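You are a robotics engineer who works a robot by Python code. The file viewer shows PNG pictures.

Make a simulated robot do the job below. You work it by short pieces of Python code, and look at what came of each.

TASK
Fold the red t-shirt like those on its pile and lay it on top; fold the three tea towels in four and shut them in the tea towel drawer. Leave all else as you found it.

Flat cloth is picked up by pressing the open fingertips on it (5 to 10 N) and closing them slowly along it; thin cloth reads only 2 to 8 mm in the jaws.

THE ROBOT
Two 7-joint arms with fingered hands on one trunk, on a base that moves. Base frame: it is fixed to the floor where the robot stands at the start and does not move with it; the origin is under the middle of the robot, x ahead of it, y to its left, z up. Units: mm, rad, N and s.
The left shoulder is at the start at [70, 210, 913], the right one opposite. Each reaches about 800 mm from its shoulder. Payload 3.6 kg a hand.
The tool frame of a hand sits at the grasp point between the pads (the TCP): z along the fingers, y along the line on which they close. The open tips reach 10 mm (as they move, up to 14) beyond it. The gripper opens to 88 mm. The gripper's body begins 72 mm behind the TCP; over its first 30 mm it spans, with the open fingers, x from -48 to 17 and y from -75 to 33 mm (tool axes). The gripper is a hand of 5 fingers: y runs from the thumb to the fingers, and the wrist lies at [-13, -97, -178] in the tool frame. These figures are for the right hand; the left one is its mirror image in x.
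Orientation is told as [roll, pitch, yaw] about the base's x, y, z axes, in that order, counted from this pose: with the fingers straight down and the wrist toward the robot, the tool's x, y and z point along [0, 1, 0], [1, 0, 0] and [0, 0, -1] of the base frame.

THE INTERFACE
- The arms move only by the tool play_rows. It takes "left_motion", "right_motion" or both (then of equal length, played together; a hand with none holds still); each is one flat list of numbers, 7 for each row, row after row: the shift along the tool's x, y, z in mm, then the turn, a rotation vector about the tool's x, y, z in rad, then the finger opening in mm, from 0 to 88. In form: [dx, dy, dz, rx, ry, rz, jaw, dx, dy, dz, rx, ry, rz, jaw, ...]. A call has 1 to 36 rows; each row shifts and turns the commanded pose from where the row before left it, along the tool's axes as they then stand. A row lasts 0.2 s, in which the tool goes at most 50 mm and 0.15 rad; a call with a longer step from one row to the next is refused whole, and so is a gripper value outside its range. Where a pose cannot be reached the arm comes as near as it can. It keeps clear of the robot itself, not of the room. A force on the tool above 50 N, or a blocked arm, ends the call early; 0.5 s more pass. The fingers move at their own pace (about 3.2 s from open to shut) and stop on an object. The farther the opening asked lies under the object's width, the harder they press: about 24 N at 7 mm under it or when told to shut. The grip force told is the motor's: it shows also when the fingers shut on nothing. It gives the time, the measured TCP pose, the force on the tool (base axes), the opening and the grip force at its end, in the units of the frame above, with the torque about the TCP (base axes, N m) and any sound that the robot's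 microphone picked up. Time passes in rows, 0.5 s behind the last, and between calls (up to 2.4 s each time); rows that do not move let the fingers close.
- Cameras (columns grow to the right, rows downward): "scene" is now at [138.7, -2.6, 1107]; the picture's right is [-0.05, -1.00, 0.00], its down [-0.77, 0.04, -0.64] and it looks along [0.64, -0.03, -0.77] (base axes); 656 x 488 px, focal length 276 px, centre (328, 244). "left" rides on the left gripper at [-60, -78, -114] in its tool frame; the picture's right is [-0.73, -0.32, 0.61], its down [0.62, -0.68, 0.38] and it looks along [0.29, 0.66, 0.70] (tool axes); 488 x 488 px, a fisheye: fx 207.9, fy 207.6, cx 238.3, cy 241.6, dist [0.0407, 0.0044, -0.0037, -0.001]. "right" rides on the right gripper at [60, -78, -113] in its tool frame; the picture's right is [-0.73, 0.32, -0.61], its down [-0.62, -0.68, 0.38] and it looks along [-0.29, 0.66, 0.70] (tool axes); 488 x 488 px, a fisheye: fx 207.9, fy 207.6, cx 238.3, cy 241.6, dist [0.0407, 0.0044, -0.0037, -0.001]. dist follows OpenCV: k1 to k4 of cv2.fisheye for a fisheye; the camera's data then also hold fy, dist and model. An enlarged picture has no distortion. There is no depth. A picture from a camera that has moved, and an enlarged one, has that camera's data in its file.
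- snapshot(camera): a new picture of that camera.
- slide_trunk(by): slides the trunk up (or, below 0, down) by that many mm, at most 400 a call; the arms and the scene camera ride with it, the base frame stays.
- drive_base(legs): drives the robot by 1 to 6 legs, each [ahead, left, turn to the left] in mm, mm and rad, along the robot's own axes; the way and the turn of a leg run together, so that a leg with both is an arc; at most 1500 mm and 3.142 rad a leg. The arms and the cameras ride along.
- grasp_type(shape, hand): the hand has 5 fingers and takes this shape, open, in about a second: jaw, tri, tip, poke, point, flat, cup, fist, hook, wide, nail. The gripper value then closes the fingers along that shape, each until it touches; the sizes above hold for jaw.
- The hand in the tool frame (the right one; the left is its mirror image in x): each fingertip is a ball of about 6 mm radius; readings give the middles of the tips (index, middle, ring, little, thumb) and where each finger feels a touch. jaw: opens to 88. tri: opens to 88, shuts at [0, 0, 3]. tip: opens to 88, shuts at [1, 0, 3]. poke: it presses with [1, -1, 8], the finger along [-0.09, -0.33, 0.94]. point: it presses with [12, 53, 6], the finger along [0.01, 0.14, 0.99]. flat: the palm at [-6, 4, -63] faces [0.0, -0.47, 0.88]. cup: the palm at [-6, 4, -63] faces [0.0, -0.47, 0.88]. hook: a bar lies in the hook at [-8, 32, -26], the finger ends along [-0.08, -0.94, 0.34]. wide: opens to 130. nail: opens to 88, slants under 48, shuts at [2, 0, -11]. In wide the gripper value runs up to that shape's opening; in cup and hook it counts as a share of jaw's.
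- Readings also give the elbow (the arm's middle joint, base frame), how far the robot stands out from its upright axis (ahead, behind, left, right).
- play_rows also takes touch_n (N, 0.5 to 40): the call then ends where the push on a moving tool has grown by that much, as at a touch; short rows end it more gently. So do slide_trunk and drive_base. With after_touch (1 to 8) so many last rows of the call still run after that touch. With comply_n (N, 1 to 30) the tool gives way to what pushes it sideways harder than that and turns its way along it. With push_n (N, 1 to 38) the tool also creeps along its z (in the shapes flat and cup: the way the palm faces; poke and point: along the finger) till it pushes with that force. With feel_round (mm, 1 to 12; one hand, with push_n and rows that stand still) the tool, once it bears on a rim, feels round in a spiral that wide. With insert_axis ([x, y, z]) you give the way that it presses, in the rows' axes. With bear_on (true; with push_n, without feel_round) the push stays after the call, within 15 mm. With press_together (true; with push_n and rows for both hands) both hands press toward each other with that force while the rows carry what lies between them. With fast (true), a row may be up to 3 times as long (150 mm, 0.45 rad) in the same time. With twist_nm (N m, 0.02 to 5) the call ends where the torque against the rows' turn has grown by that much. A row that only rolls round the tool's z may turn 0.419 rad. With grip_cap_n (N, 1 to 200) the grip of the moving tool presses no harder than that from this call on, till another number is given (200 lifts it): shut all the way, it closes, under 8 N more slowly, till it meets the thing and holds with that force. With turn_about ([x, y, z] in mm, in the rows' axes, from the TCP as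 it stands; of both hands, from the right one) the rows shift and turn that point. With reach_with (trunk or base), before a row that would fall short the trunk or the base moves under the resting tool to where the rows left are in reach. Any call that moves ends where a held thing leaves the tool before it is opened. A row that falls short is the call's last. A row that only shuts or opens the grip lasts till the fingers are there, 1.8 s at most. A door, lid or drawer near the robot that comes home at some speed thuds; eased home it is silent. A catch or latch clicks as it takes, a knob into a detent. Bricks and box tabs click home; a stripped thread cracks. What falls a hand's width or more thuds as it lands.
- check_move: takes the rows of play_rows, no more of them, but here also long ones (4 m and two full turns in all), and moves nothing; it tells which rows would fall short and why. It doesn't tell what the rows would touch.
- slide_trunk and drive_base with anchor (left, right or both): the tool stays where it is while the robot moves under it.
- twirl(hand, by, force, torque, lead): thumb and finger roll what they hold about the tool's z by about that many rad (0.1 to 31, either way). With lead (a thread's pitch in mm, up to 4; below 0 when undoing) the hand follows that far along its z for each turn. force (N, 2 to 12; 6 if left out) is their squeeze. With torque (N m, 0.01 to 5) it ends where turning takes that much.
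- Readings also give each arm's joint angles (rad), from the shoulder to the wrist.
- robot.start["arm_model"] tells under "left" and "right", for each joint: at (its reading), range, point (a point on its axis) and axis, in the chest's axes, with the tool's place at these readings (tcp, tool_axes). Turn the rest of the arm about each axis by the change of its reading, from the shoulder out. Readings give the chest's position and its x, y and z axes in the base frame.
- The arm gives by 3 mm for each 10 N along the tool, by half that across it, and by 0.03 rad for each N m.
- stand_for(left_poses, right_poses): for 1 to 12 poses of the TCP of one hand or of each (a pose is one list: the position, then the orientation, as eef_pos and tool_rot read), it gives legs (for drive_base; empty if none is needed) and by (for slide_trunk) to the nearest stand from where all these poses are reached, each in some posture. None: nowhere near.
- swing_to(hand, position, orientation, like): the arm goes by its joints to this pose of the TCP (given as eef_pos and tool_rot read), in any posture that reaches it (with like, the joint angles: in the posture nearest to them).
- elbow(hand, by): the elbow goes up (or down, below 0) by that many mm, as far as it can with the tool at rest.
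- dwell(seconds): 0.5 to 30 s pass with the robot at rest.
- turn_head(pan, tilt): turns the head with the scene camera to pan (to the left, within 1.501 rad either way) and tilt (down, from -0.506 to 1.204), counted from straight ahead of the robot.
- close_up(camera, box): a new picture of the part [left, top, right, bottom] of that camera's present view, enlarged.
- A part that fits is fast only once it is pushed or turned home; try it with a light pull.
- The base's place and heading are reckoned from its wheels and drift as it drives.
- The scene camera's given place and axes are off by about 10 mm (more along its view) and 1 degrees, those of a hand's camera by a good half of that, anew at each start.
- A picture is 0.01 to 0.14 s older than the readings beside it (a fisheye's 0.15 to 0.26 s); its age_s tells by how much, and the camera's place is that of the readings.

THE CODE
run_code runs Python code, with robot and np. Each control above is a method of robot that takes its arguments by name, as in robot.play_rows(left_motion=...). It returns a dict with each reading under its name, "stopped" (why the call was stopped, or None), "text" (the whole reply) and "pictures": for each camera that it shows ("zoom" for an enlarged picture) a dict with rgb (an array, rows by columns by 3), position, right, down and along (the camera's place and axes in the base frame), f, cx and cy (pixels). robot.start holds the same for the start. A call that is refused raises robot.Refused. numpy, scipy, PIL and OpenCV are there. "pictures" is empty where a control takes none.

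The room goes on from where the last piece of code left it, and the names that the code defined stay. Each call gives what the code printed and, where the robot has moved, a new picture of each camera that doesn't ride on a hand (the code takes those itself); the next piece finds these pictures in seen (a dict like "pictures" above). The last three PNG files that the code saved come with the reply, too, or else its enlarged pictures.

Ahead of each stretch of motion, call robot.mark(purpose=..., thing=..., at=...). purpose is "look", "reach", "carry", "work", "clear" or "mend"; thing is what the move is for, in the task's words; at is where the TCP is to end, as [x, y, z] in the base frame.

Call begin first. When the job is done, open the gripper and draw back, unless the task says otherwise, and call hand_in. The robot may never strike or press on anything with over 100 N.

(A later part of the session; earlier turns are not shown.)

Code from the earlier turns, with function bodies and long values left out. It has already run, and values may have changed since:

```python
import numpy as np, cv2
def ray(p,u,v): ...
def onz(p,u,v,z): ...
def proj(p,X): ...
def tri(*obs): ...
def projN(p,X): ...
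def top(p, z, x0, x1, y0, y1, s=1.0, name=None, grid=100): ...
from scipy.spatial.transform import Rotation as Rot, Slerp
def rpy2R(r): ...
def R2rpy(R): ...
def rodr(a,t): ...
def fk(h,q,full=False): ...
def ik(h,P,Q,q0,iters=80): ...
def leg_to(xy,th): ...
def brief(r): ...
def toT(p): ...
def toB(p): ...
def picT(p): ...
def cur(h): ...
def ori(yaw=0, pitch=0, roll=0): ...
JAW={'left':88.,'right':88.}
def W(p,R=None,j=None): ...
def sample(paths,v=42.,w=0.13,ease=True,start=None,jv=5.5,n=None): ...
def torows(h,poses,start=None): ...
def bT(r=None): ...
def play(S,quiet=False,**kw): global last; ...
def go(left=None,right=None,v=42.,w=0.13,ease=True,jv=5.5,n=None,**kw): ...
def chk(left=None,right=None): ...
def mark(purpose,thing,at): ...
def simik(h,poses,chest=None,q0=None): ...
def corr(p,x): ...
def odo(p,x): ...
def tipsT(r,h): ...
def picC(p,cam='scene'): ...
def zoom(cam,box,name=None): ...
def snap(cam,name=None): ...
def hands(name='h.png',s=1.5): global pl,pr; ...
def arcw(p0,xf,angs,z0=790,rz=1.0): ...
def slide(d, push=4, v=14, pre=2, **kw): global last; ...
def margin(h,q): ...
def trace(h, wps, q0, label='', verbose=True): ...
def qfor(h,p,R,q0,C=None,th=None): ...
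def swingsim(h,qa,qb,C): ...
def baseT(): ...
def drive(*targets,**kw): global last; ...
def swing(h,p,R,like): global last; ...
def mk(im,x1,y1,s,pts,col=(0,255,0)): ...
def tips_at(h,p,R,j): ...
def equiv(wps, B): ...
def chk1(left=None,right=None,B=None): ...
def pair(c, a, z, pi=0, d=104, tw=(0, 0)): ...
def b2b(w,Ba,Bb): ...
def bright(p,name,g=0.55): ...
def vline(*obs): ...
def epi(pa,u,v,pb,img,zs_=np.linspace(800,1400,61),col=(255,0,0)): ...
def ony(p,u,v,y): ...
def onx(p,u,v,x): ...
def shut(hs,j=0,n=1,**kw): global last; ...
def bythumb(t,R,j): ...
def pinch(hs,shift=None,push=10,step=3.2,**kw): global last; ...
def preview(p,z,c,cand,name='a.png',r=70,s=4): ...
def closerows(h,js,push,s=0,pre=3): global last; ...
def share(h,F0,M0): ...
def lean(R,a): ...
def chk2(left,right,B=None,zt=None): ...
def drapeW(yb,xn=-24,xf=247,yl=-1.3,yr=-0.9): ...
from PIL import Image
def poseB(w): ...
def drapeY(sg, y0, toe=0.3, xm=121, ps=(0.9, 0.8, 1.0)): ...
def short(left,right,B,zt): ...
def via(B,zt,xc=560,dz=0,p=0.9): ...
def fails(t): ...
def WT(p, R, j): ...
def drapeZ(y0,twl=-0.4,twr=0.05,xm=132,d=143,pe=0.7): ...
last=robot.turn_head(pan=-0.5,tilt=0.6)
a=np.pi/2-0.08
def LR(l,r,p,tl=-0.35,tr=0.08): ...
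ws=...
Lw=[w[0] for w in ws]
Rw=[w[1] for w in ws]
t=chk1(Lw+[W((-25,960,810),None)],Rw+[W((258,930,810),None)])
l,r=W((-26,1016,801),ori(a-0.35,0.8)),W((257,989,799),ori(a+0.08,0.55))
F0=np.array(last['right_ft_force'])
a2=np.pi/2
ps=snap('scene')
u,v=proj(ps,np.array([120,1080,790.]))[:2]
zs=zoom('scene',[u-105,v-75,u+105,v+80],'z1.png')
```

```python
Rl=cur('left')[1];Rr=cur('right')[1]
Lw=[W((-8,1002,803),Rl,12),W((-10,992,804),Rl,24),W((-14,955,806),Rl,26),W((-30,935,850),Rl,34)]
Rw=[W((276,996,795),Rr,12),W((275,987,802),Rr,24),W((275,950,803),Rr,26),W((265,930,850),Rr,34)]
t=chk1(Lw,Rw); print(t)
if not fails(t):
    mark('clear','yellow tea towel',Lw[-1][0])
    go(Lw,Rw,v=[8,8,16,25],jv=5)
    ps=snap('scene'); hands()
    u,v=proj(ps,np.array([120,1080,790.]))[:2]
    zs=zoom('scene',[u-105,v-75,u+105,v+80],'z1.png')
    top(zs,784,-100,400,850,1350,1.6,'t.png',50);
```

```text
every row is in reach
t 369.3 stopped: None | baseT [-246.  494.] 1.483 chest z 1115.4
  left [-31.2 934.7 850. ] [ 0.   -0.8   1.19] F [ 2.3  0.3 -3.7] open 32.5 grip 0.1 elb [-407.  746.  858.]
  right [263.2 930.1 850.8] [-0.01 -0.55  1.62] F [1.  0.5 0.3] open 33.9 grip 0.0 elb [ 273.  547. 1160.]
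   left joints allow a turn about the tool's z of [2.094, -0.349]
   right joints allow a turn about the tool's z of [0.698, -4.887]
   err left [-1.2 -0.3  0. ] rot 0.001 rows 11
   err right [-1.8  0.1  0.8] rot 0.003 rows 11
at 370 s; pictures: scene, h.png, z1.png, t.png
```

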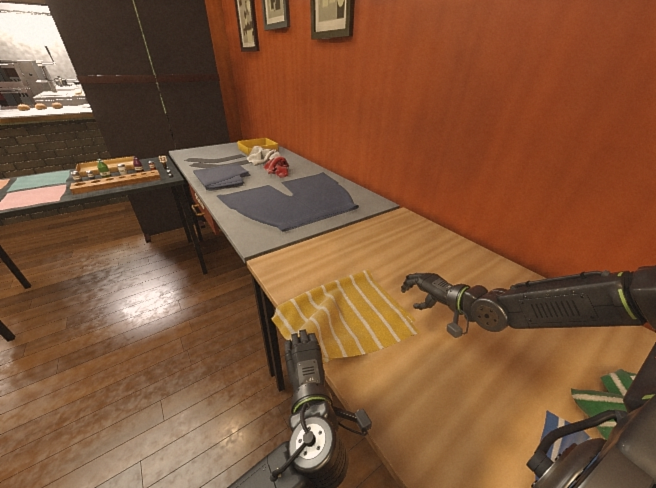

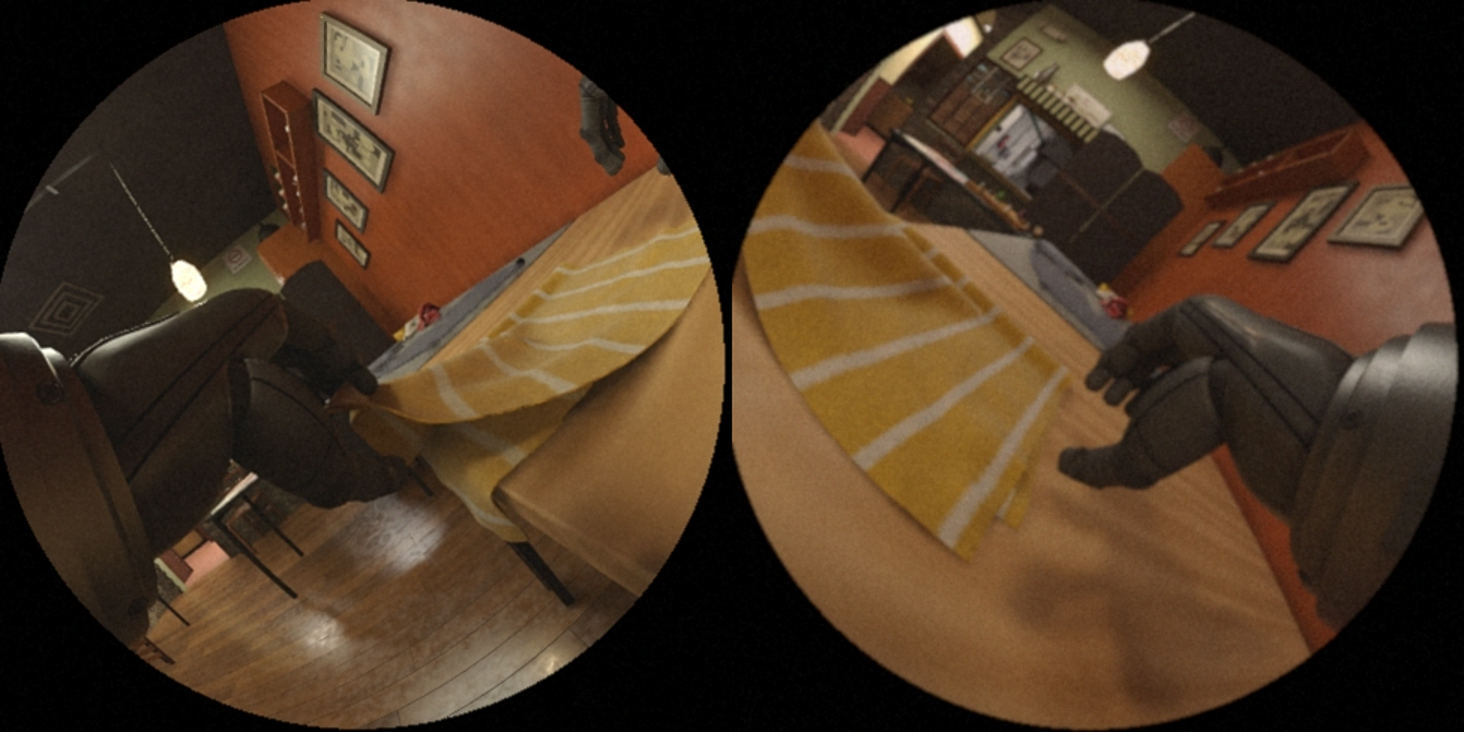

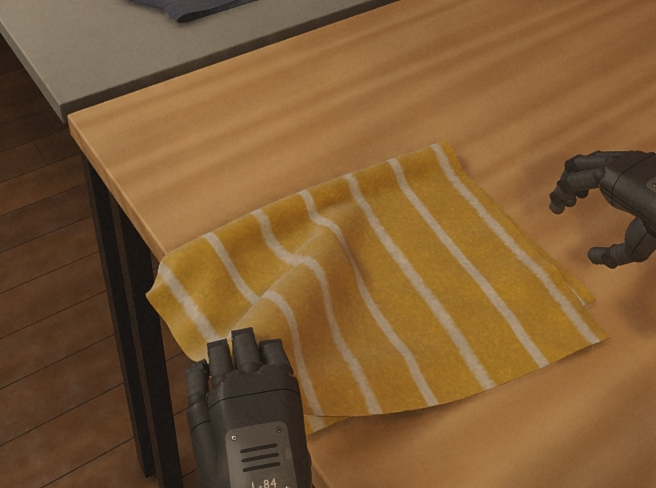

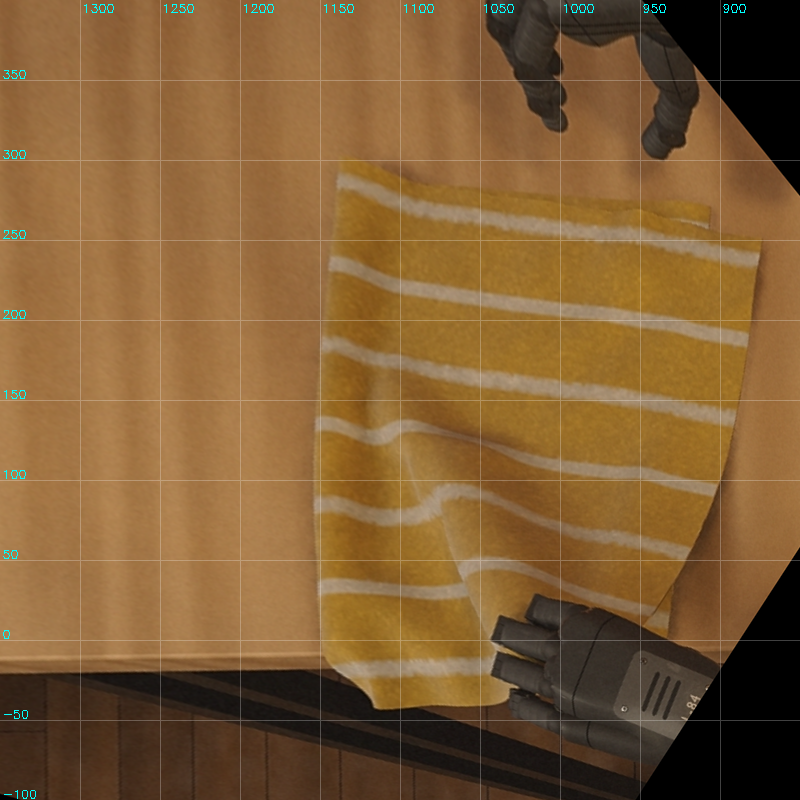

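```python
pl=snap('left'); u,v=proj(pl,cur('left')[0])[:2]
zl=zoom('left',[u-70,v-60,u+70,v+80],'z2.png')
im=zl['rgb'].astype(float); Image.fromarray(np.clip(255*(im/255)**0.55,0,255).astype(np.uint8)).resize((900,900),Image.BICUBIC).save('z2.png')
print(last['left_fingertips'], last.get('left_touch'))
ps=snap('scene'); u,v=proj(ps,cur('left')[0])[:2]
zs2=zoom('scene',[u-55,v-45,u+55,v+40],'z1.png')
```

```text
[[-4.9, 22.8, 2.9], [8.9, 22.6, 3.9], [22.9, 22.1, 0.7], [34.8, 25.4, -9.8], [1.0, -23.7, 2.0]] None
at 370 s; pictures: z2.png, z1.png
```

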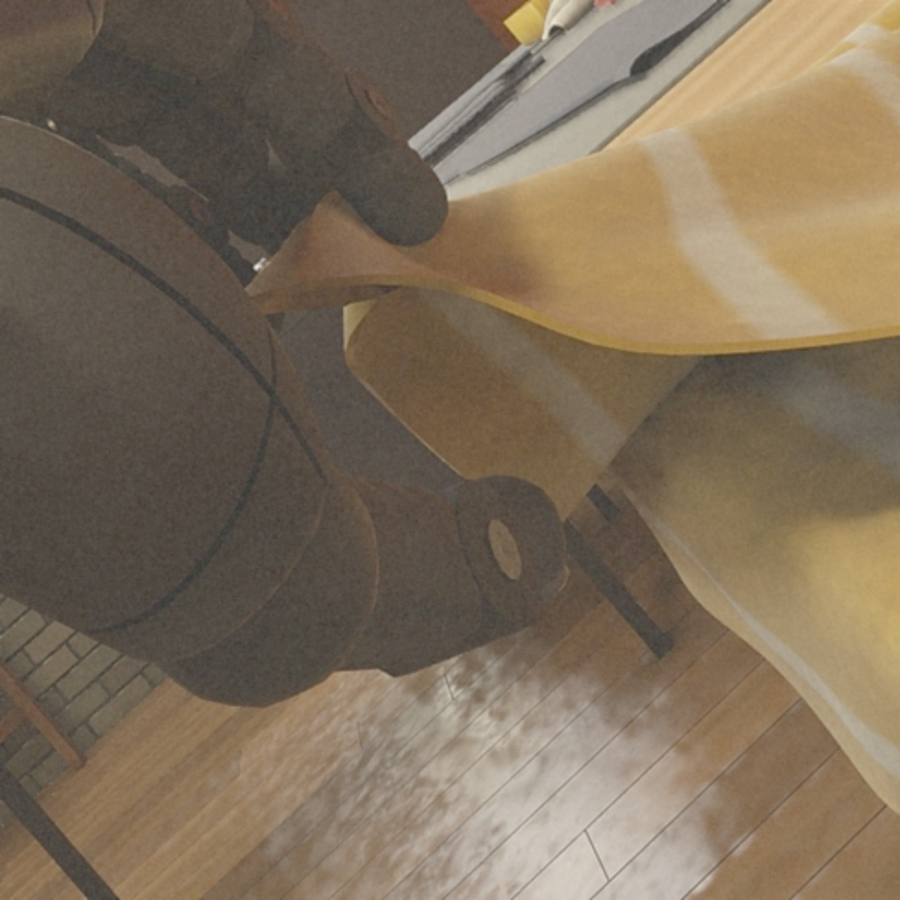

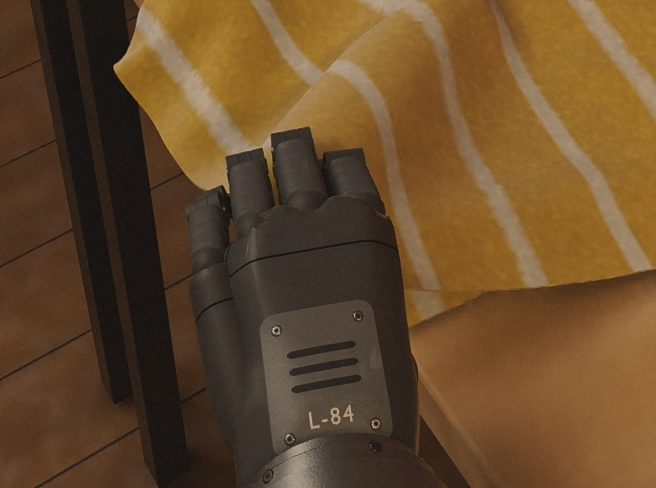

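```python
mark('mend','yellow tea towel',cur('left')[0])
shut(['left'])
last=robot.grasp_type(shape='tip',hand='right'); bT(); print(last['right_fingertips'],last['right_opening'],last['left_fingertips'])
ps=snap('scene'); hands()
u,v=proj(ps,np.array([150,980,800.]))[:2]
zs=zoom('scene',[u-115,v-85,u+115,v+85],'z1.png')
```

```text
t 372.3 stopped: None | baseT [-246.  494.] 1.483 chest z 1115.4
  left [-31.  934.6 849.9] [ 0.   -0.8   1.19] F [ 2.2  0.5 -3.6] open 0.0 grip 23.4 elb [-407.  746.  858.]
  right [263.2 930.1 850.8] [-0.   -0.55  1.62] F [1.  0.3 0. ] open 33.9 grip 0.0 elb [ 273.  547. 1160.]
   left_mean force [2.2, -0.21, -3.54]
   right_mean force [1.06, 0.28, 0.29]
   left joints allow a turn about the tool's z of [2.094, -0.349]
t 373.3 stopped: None | baseT [-246.  494.] 1.483 chest z 1115.4
  left [-31.  934.6 849.9] [ 0.   -0.8   1.19] F [ 2.2  0.2 -3.4] open 0.0 grip 24.2 elb [-407.  746.  858.]
  right [263.2 930.1 850.8] [-0.   -0.55  1.62] F [0.8 0.3 0.2] open 78.0 grip 0.1 elb [ 273.  547. 1160.]
[[0.2, 48.8, 1.5], [-6.8, -2.8, -35.0], [-21.0, -5.5, -42.3], [-31.4, -7.1, -47.7], [-0.1, -49.9, 1.5]] 78.0 [[-5.6, 2.7, 3.7], [9.0, -4.2, 2.5], [24.2, -2.3, -0.4], [36.3, -0.5, -10.3], [0.1, -2.7, 2.8]]
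at 374 s; pictures: scene, h.png, z1.png
```

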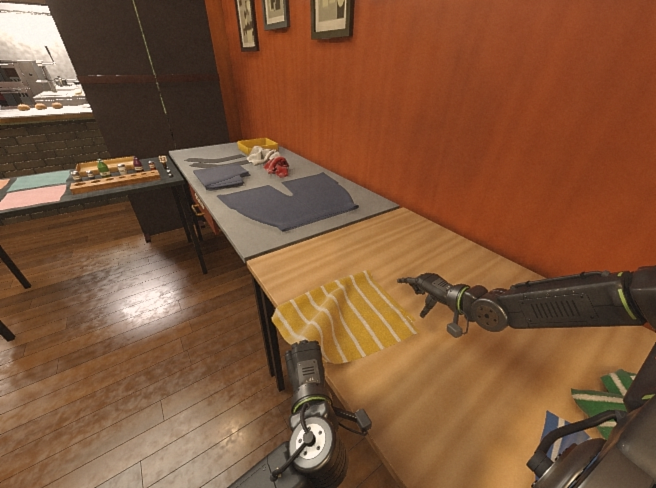

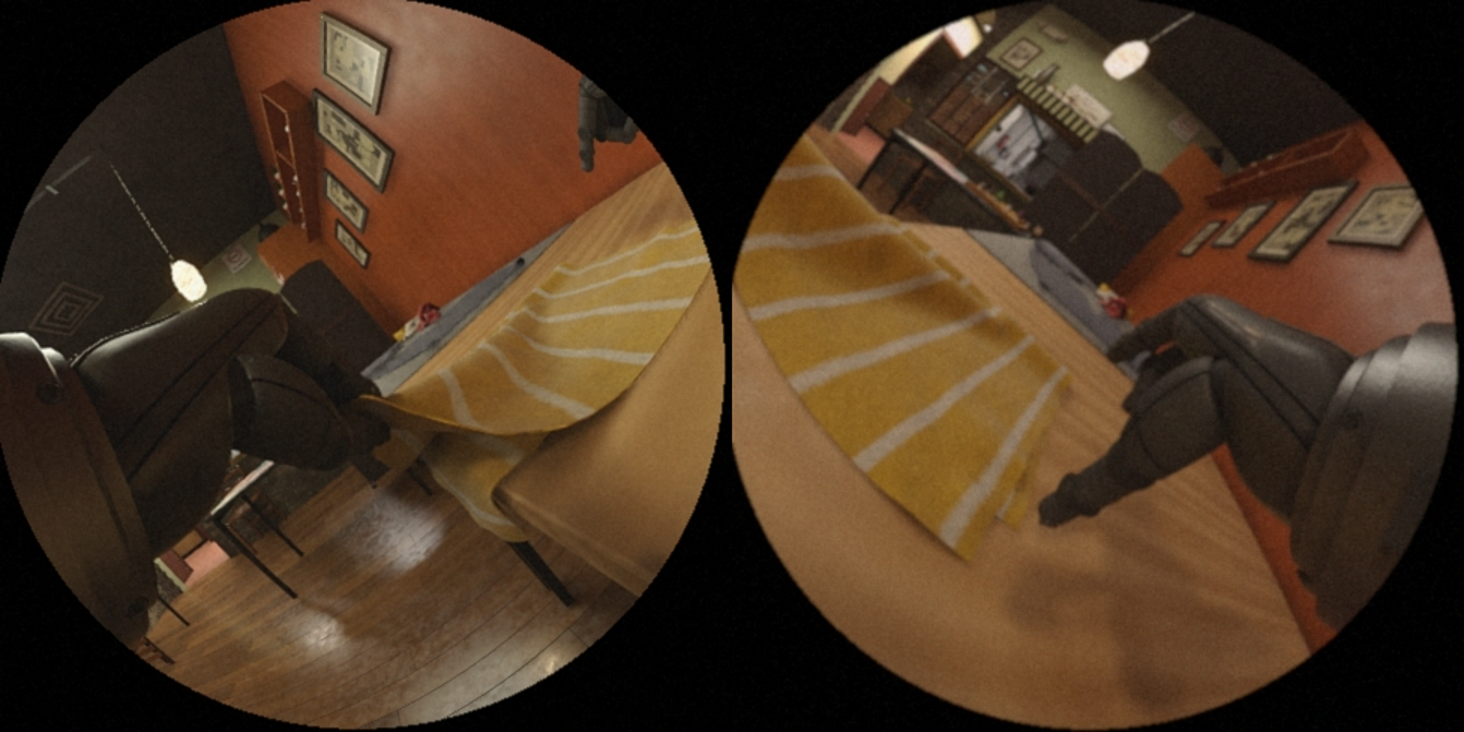

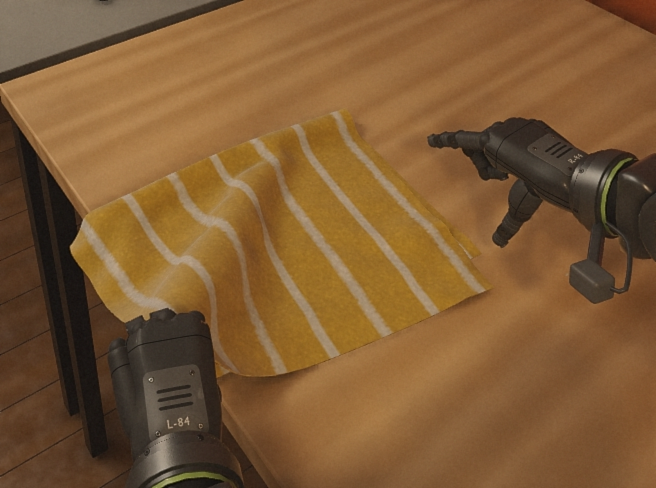

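```python
JAW['right']=88.
top(zs,783,150,330,820,1000,4,'t.png',20)
Rr=ori(np.pi/2-0.13,0.07)
path=[W((236,912,830),Rr,50),W((233,909,800),Rr,40)]
print(chk1(None,path+[W((233,909,788),Rr),W((233,930,788),Rr)]))
```

```text
every row is in reach
at 376 s; pictures: scene, t.png
```

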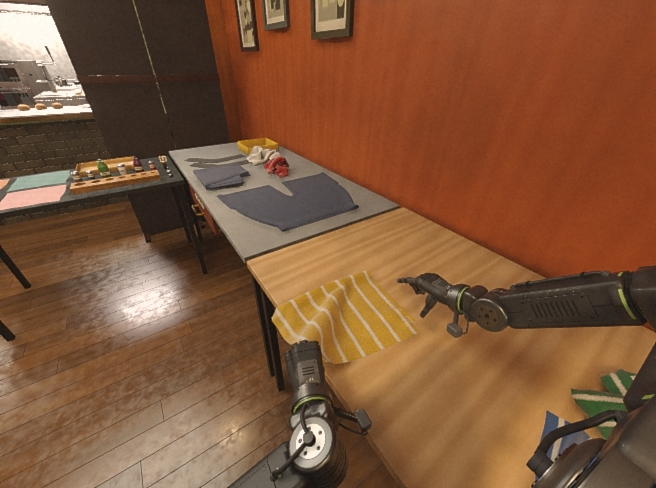

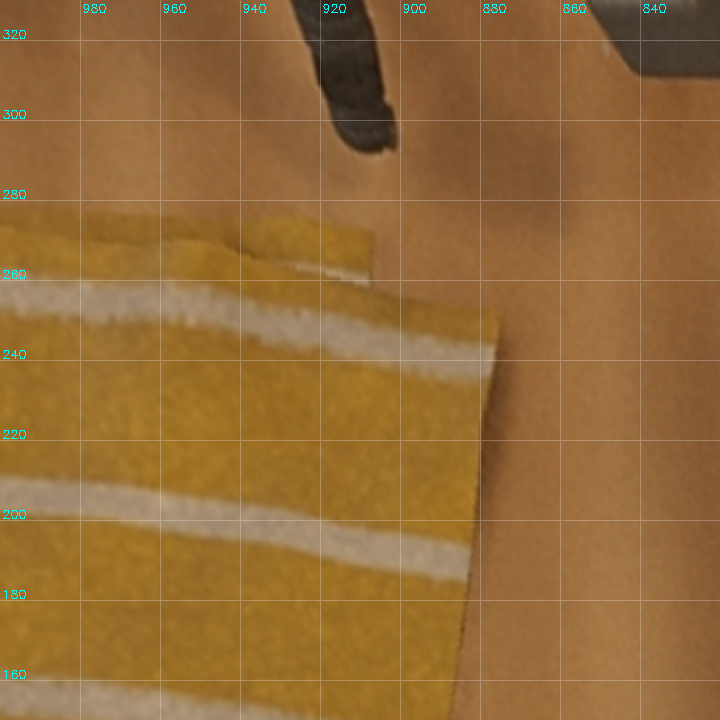

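```python
mark('mend','yellow tea towel',np.array([234,909,790.]))
go(None,[W((238,914,840),Rr,52),W((234,909,803),Rr,40)],v=[20,14],quiet=True)
shut(['right'],40,2)
F0=np.array(last['right_ft_force']);M0=np.array(last['right_ft_torque'])
last=robot.play_rows(right_motion=[0,0,3,0,0,0,40]*3+[0,0,0,0,0,0,40]*4,push_n=7); bT()
print(last['right_fingertips'],last.get('right_touch'))
def share2(h,F0,M0):
    R=rpy2R(last[h+'_tool_rot']); F=R.T@(np.array(last[h+'_ft_force'])-F0); M=R.T@(np.array(last[h+'_ft_torque'])-M0)
    t=np.array(last[h+'_fingertips']); yf=t[0,1]; yt=t[4,1]; N=-F[2]
    mx=M[0]+8*F[1]*1e-3; Nf=(-mx*1e3-N*yt)/(yf-yt)
    print(h,'N',round(N,1),'index',round(Nf,1),'thumb',round(N-Nf,1),'Fy',round(F[1],1))
share2('right',F0,M0)
pr=snap('right'); u,v=proj(pr,cur('right')[0])[:2]
zr=zoom('right',[u-60,v-60,u+60,v+60],'z3.png')
```

```text
t 379.8 stopped: None | baseT [-246.  494.] 1.483 chest z 1114.7
  left [-31.  934.6 849.9] [ 0.   -0.8   1.19] F [ 2.2  0.2 -3.4] open 0.0 grip 24.0 elb [-406.  746.  857.]
  right [234.3 908.7 802.9] [ 0.   -0.08  1.45] F [ 0.   0.3 -0.4] open 38.5 grip 0.1 elb [ 226.  665. 1236.]
   left_mean force [2.21, -0.26, -3.37]
   right_mean force [0.15, 0.33, -0.2]
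   right joints allow a turn about the tool's z of [0.349, -0.524]
t 381.4 stopped: None | baseT [-246.  494.] 1.483 chest z 1114.6
  left [-31.2 934.4 850. ] [ 0.   -0.8   1.19] F [ 1.7  0.  -2.9] open 0.0 grip 24.3 elb [-406.  746.  857.]
  right [233.5 909.8 792.1] [ 0.   -0.07  1.45] F [-0.8 -0.9  7.6] open 38.8 grip 0.0 elb [ 227.  671. 1227.]
   left_mean force [1.92, -0.28, -2.8]
   right_mean force [-0.48, -0.84, 10.83]
   right joints allow a turn about the tool's z of [0.349, -1.396]
[[0.7, 26.0, 4.4], [-7.3, -2.6, -38.8], [-21.2, -5.6, -45.8], [-30.1, -6.5, -52.1], [0.0, -27.4, 1.9]] None
right N 8.1 index 1.0 thumb 7.1 Fy -0.7
at 381 s; pictures: scene, z3.png
```

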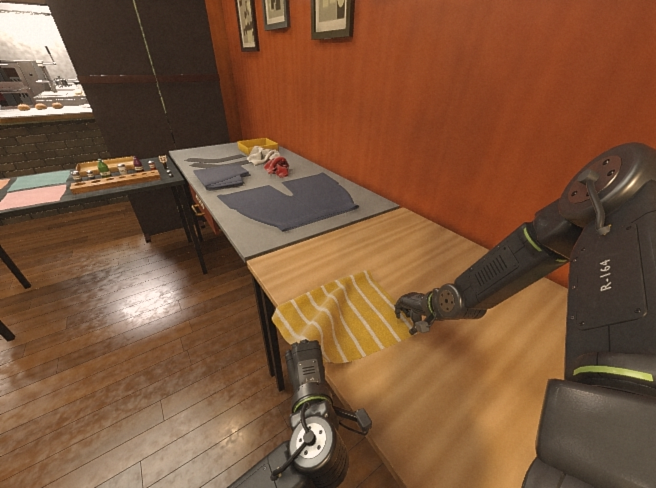

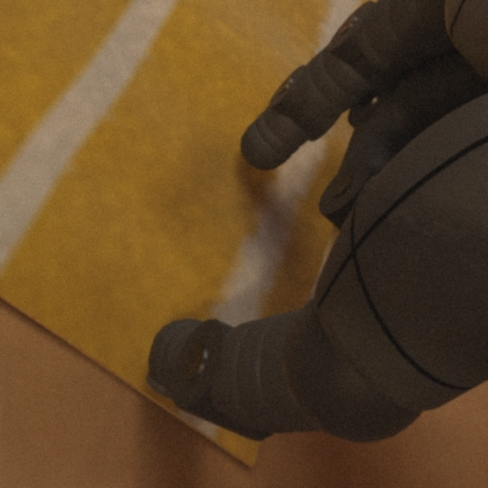

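```python
p,R_=cur('right'); R2=ori(np.pi/2-0.13,0.048)
rv=Rot.from_matrix(R_.T@R2).as_rotvec(); print(rv)
last=robot.play_rows(right_motion=[0,0,0,float(rv[0]),0,0,40]+[0,0,0,0,0,0,40]*2,push_n=9); share2('right',F0,M0)
JAW['right']=40.
pinch(['right'],{'right':1},push=9)
pr=snap('right'); u,v=proj(pr,cur('right')[0])[:2]
zr=zoom('right',[u-60,v-60,u+60,v+60],'z3.png')
```

```text
[ 0.02199475 -0.00230676  0.00521672]
right N 8.1 index 0.7 thumb 7.4 Fy -0.2
t 385.9 stopped: None | baseT [-246.  494.] 1.483 chest z 1114.7
  left [-31.5 934.1 850.3] [ 0.   -0.8   1.19] F [ 1.6  0.  -2.6] open 0.0 grip 24.1 elb [-406.  746.  858.]
  right [235.4 925.6 789.6] [-0.   -0.05  1.45] F [-0.6 -2.6  9.9] open 8.0 grip 24.0 elb [ 222.  684. 1223.]
   left_mean force [1.55, -0.25, -2.58]
   right_mean force [-1.0, -2.24, 8.96]
   right joints allow a turn about the tool's z of [0.349, -1.047]
  tips right [[0.7, 6.8, 3.1], [-6.5, -1.9, -48.3], [-20.5, -5.2, -54.6], [-30.9, -4.7, -58.6], [-0.2, -6.4, 0.7]]
at 386 s; pictures: scene, z3.png
```

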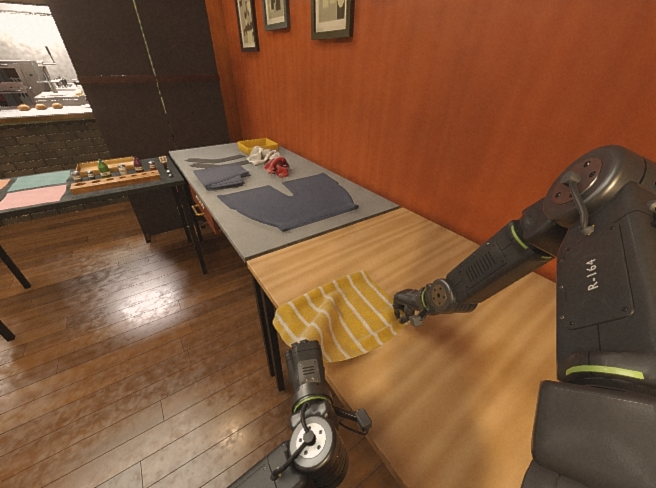

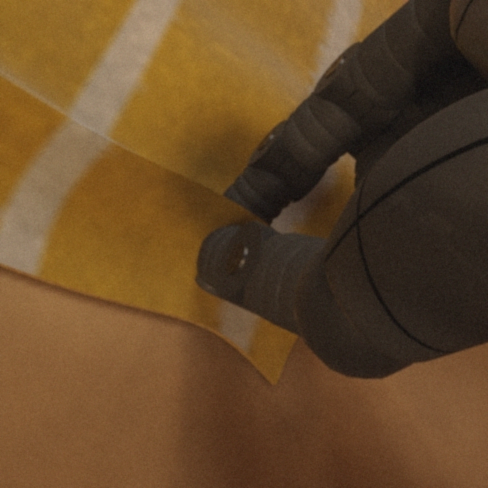

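```python
p,R_=cur('right')
mark('mend','yellow tea towel',p+[0,12,45])
go(None,[W(p+[0,2,10],R_),W(p+[0,12,45],ori(np.pi/2-0.1,0.25))],v=[6,14])
ps=snap('scene'); hands()
u,v=proj(ps,np.array([130,1000,800.]))[:2]
zs=zoom('scene',[u-115,v-85,u+115,v+85],'z1.png')
top(zs,783,-100,400,800,1300,1.6,'t.png',50);
```

```text
t 387.7 stopped: None | baseT [-246.  494.] 1.483 chest z 1114.7
  left [-31.1 934.6 850. ] [ 0.   -0.8   1.19] F [ 1.9 -0.1 -2.7] open 0.0 grip 24.2 elb [-406.  746.  857.]
  right [236.3 938.3 831.1] [ 0.   -0.24  1.47] F [ 0.2 -0.3  0.2] open 5.9 grip 24.1 elb [ 236.  645. 1231.]
   right joints allow a turn about the tool's z of [0.349, -0.349]
   err right [ 0.9  0.7 -3.5] rot 0.007 rows 6
at 388 s; pictures: scene, h.png, z1.png, t.png
```

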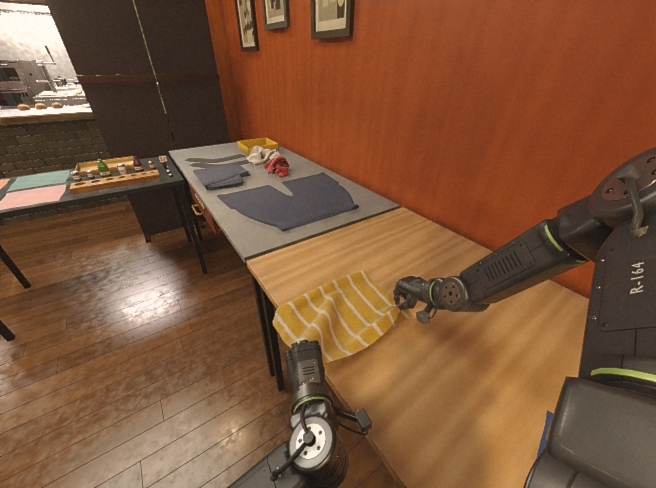

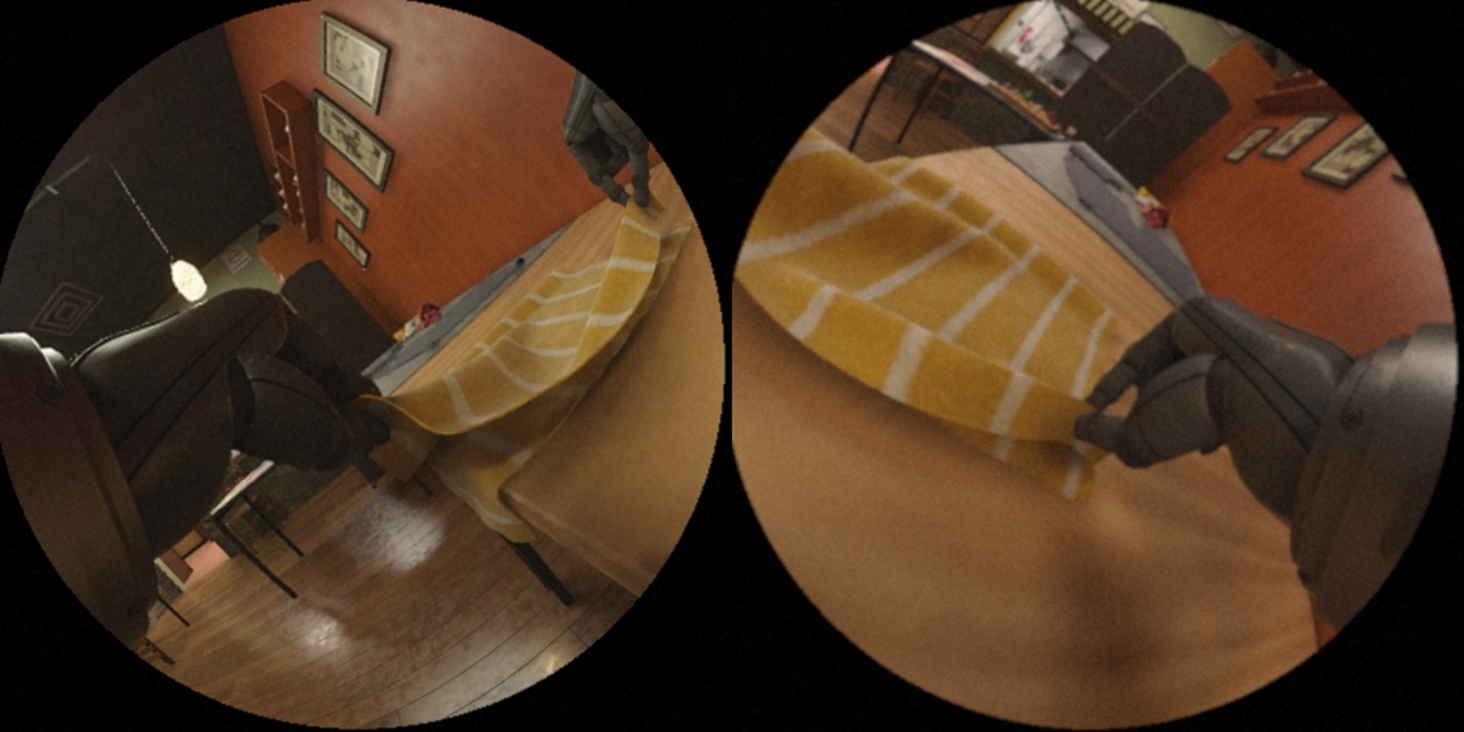

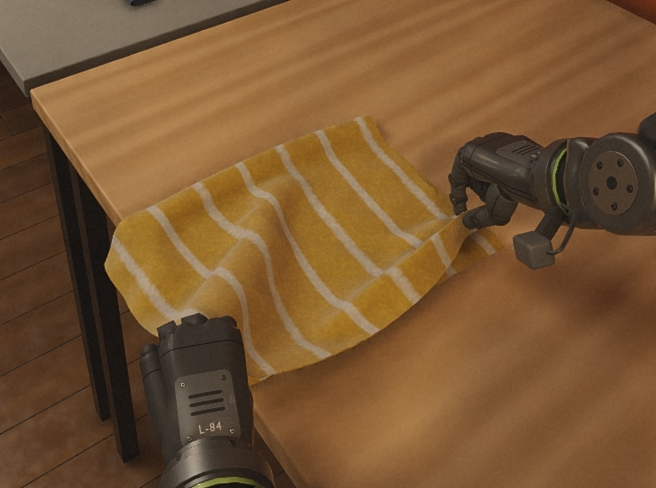

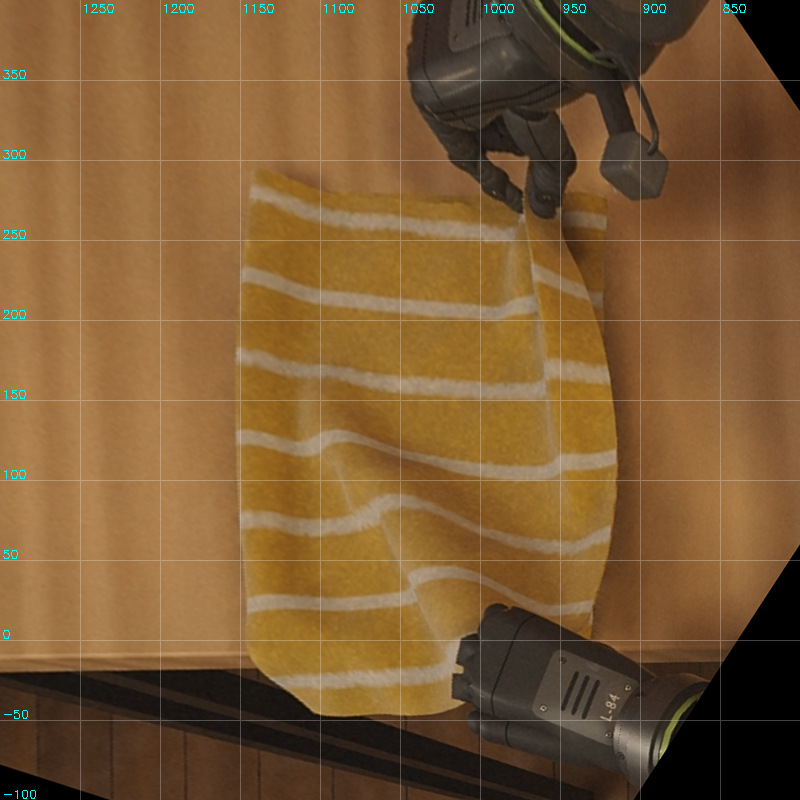

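```python
a=np.pi/2-0.03
def LR2(l,r,pl_,pr_): return W(l,ori(a-0.36,pl_)),W(r,ori(a-0.02,pr_))
ws=[LR2((-28,1030,920),(250,1025,915),0.8,0.4),LR2((-24,1145,985),(258,1140,980),0.8,0.6),LR2((-26,1075,930),(257,1070,925),0.8,0.5),LR2((-28,995,845),(256,985,838),0.8,0.3),LR2((-29,972,812),(255,958,803),0.8,0.2)]
Lw=[w[0] for w in ws];Rw=[w[1] for w in ws]
t=chk1(Lw,Rw); print(t)
if not fails(t):
    mark('mend','yellow tea towel',Lw[-1][0])
    go(Lw,Rw,v=[32,30,28,28,15])
    ps=snap('scene'); hands()
    u,v=proj(ps,np.array([130,1020,800.]))[:2]
    zs=zoom('scene',[u-115,v-85,u+115,v+85],'z1.png')
    top(zs,783,-100,400,800,1300,1.6,'t.png',50);
```

```text
every row is in reach
t 392.4 stopped: None | baseT [-246.  494.] 1.483 chest z 1115.5
  left [-29.5 972.3 812.4] [ 0.   -0.8   1.19] F [ 2.5  0.2 -2.6] open 0.0 grip 23.9 elb [-408.  778.  881.]
  right [255.5 958.3 803. ] [ 0.   -0.2   1.52] F [-0.4  0.6  1.2] open 5.2 grip 24.3 elb [ 250.  647. 1191.]
   left joints allow a turn about the tool's z of [2.269, -0.524]
   right joints allow a turn about the tool's z of [0.349, -0.175]
   err left [-0.5  0.3  0.4] rot 0.006 rows 20
   err right [0.5 0.3 0. ] rot 0.003 rows 20
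at 392 s; pictures: scene, h.png, z1.png, t.png
```

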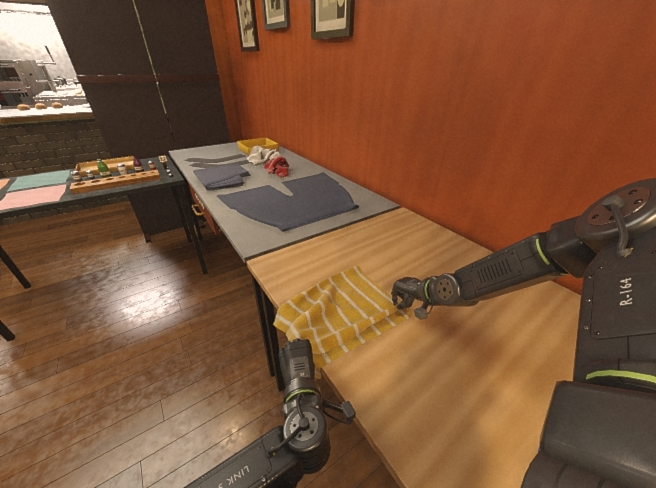

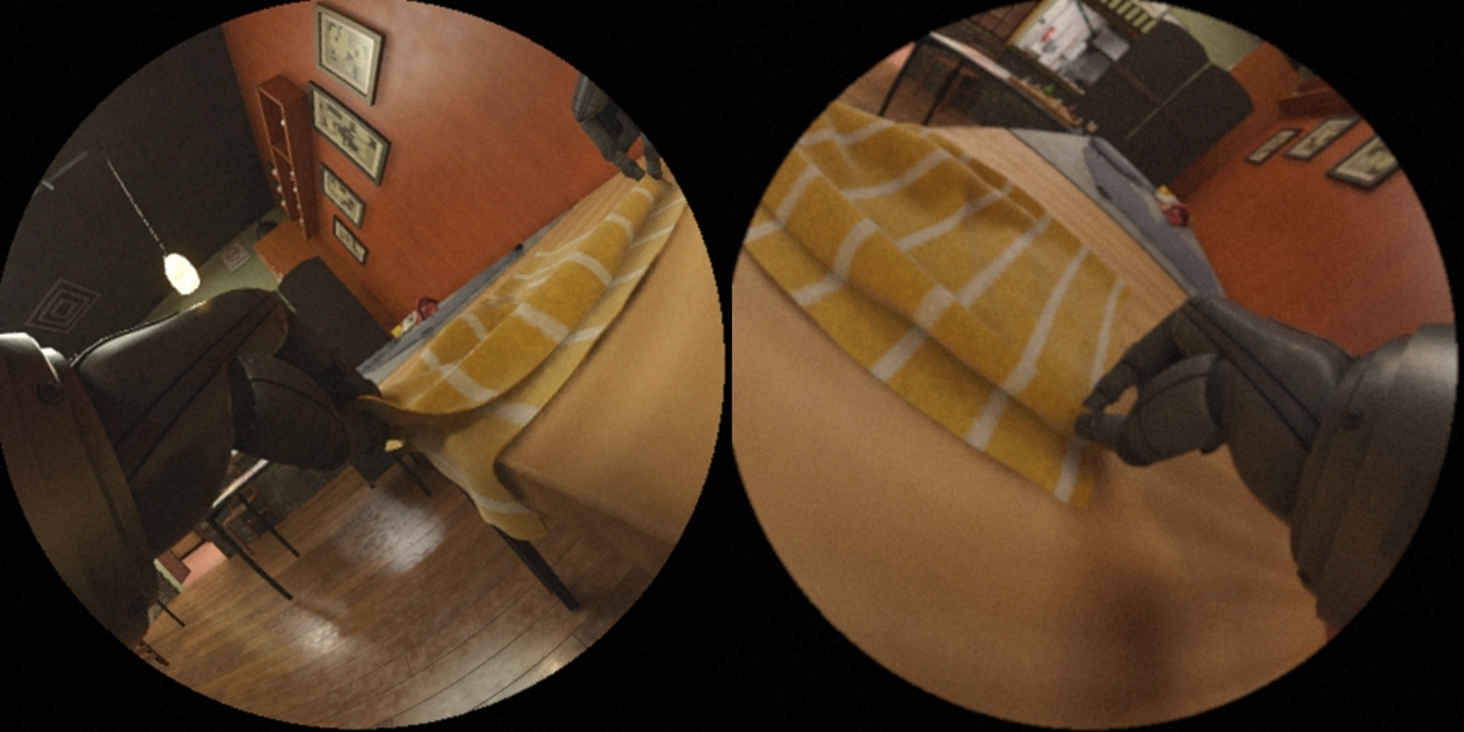

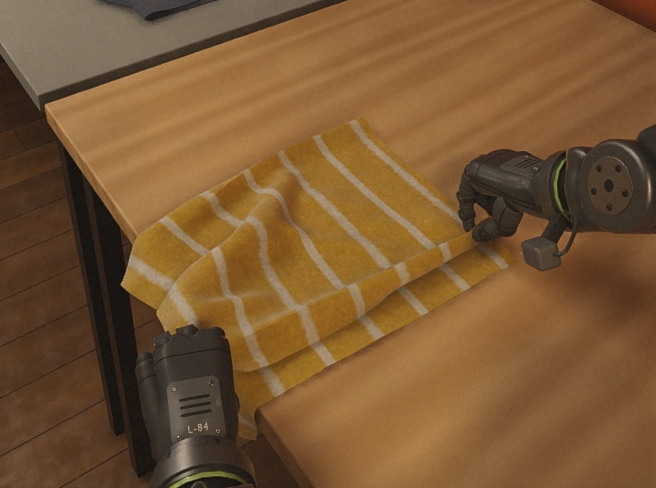

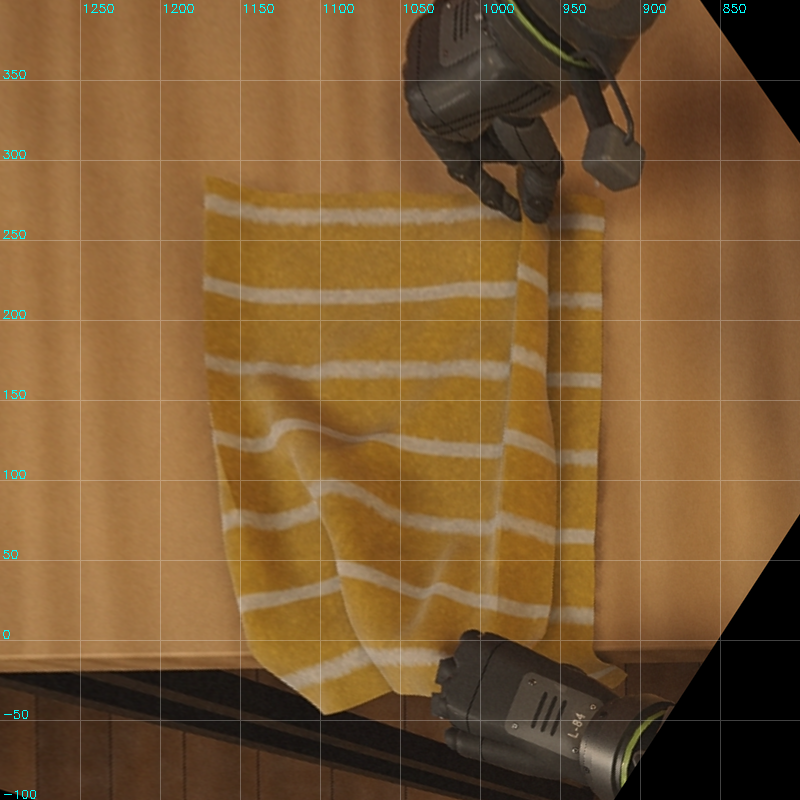

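```python
a=np.pi/2
ws=[LR2((-15,1010,900),(262,1005,895),0.8,0.4),LR2((5,1020,1100),(285,1020,1090),0.9,0.7),LR2((10,945,1290),(292,945,1275),1.0,0.8)]
Lw=[w[0] for w in ws];Rw=[w[1] for w in ws]
t=chk1(Lw,Rw); print(t)
if not fails(t):
    mark('mend','yellow tea towel',Lw[-1][0])
    go(Lw,Rw,v=[32,40,36])
    last=robot.dwell(seconds=0.5)
    ps=snap('scene'); hands()
    Image.fromarray(ps['rgb']).resize((1312,976),Image.LANCZOS).save('s.png')
```

```text
left hand would fall short: row 3 (row 3: the arm would meet the robot's body; short by 147.0 mm and 0.07 rad; another posture of the arm reaches the last pose; with reach_with the robot looks for a place from which the rows are i
at 392 s; pictures: scene
```

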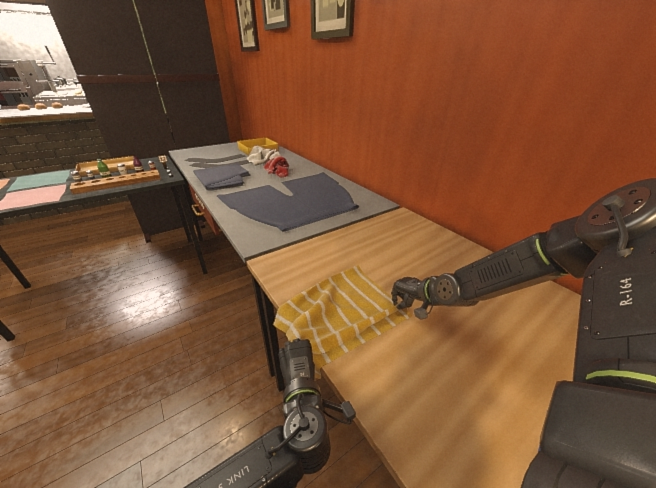

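```python
def tryp(ws):
    return fails(chk1([w[0] for w in ws],[w[1] for w in ws]))
for ym,zm,ye,ze in ((1090,1100,960,1285),(1100,1150,975,1285),(1080,1200,960,1285),(1060,1150,990,1285),(1080,1250,950,1280)):
    ws=[LR2((-15,1030,900),(262,1025,895),0.8,0.4),LR2((5,ym,zm),(285,ym,zm-10),0.9,0.8),LR2((10,ye,ze),(292,ye,ze-15),1.0,0.9),
        LR2((10,ye+50,1240),(292,ye+50,1225),1.0,0.9),LR2((10,1100,1130),(292,1100,1120),0.9,0.9),LR2((10,1195,1010),(292,1195,1000),0.8,0.8),LR2((10,1010,810),(292,1010,800),0.8,0.3)]
    print(ym,zm,ye,ze,tryp(ws))
```

```text
1090 1100 960 1285 []
1100 1150 975 1285 []
1080 1200 960 1285 []
1060 1150 990 1285 []
1080 1250 950 1280 []
at 392 s; pictures: scene
```

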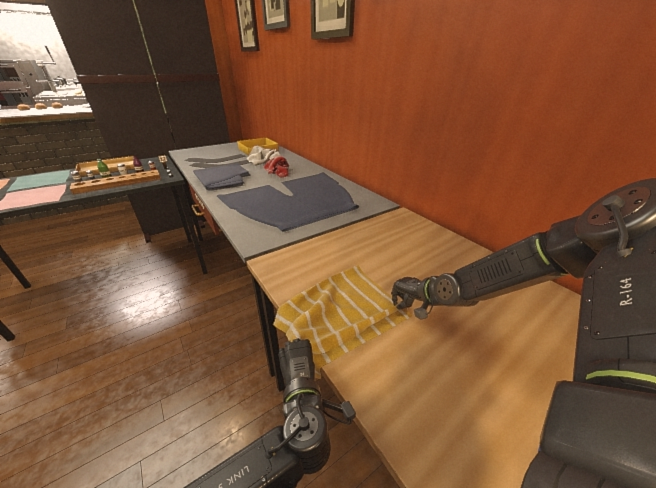

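```python
ws=[LR2((-15,1030,900),(262,1025,895),0.8,0.4),LR2((5,1085,1130),(285,1085,1120),0.9,0.7),LR2((10,945,1288),(292,945,1273),1.0,0.7)]
f=tryp(ws+[LR2((10,995,1240),(292,995,1225),1.0,0.7),LR2((10,1100,1130),(292,1100,1120),0.9,0.7),LR2((10,1190,1010),(292,1190,1000),0.8,0.75),LR2((10,1010,810),(292,1010,800),0.8,0.3)]); print(f)
if not f:
    mark('mend','yellow tea towel',ws[-1][0][0])
    go([w[0] for w in ws],[w[1] for w in ws],v=[32,40,34])
    ps=snap('scene'); hands()
    Image.fromarray(ps['rgb']).resize((1312,976),Image.LANCZOS).save('s.png')
```

```text
[]
t 396.5 stopped: None | baseT [-246.  494.] 1.483 chest z 1114.7
  left [  10.   945.1 1287.8] [ 0.  -1.   1.2] F [ 2.9  0.4 -4.7] open 0.0 grip 24.0 elb [-367.  785. 1332.]
  right [ 292.5  943.  1273.1] [ 0.   -0.7   1.55] F [0.8 0.6 1.1] open 4.9 grip 24.1 elb [ 236.  482. 1252.]
   left joints allow a turn about the tool's z of [1.047, -0.349]
   right joints allow a turn about the tool's z of [0.524, -1.047]
   err left [ 0.   0.1 -0.2] rot 0.007 rows 17
   err right [ 0.5 -2.   0.1] rot 0.005 rows 17
at 397 s; pictures: scene, h.png, s.png
```

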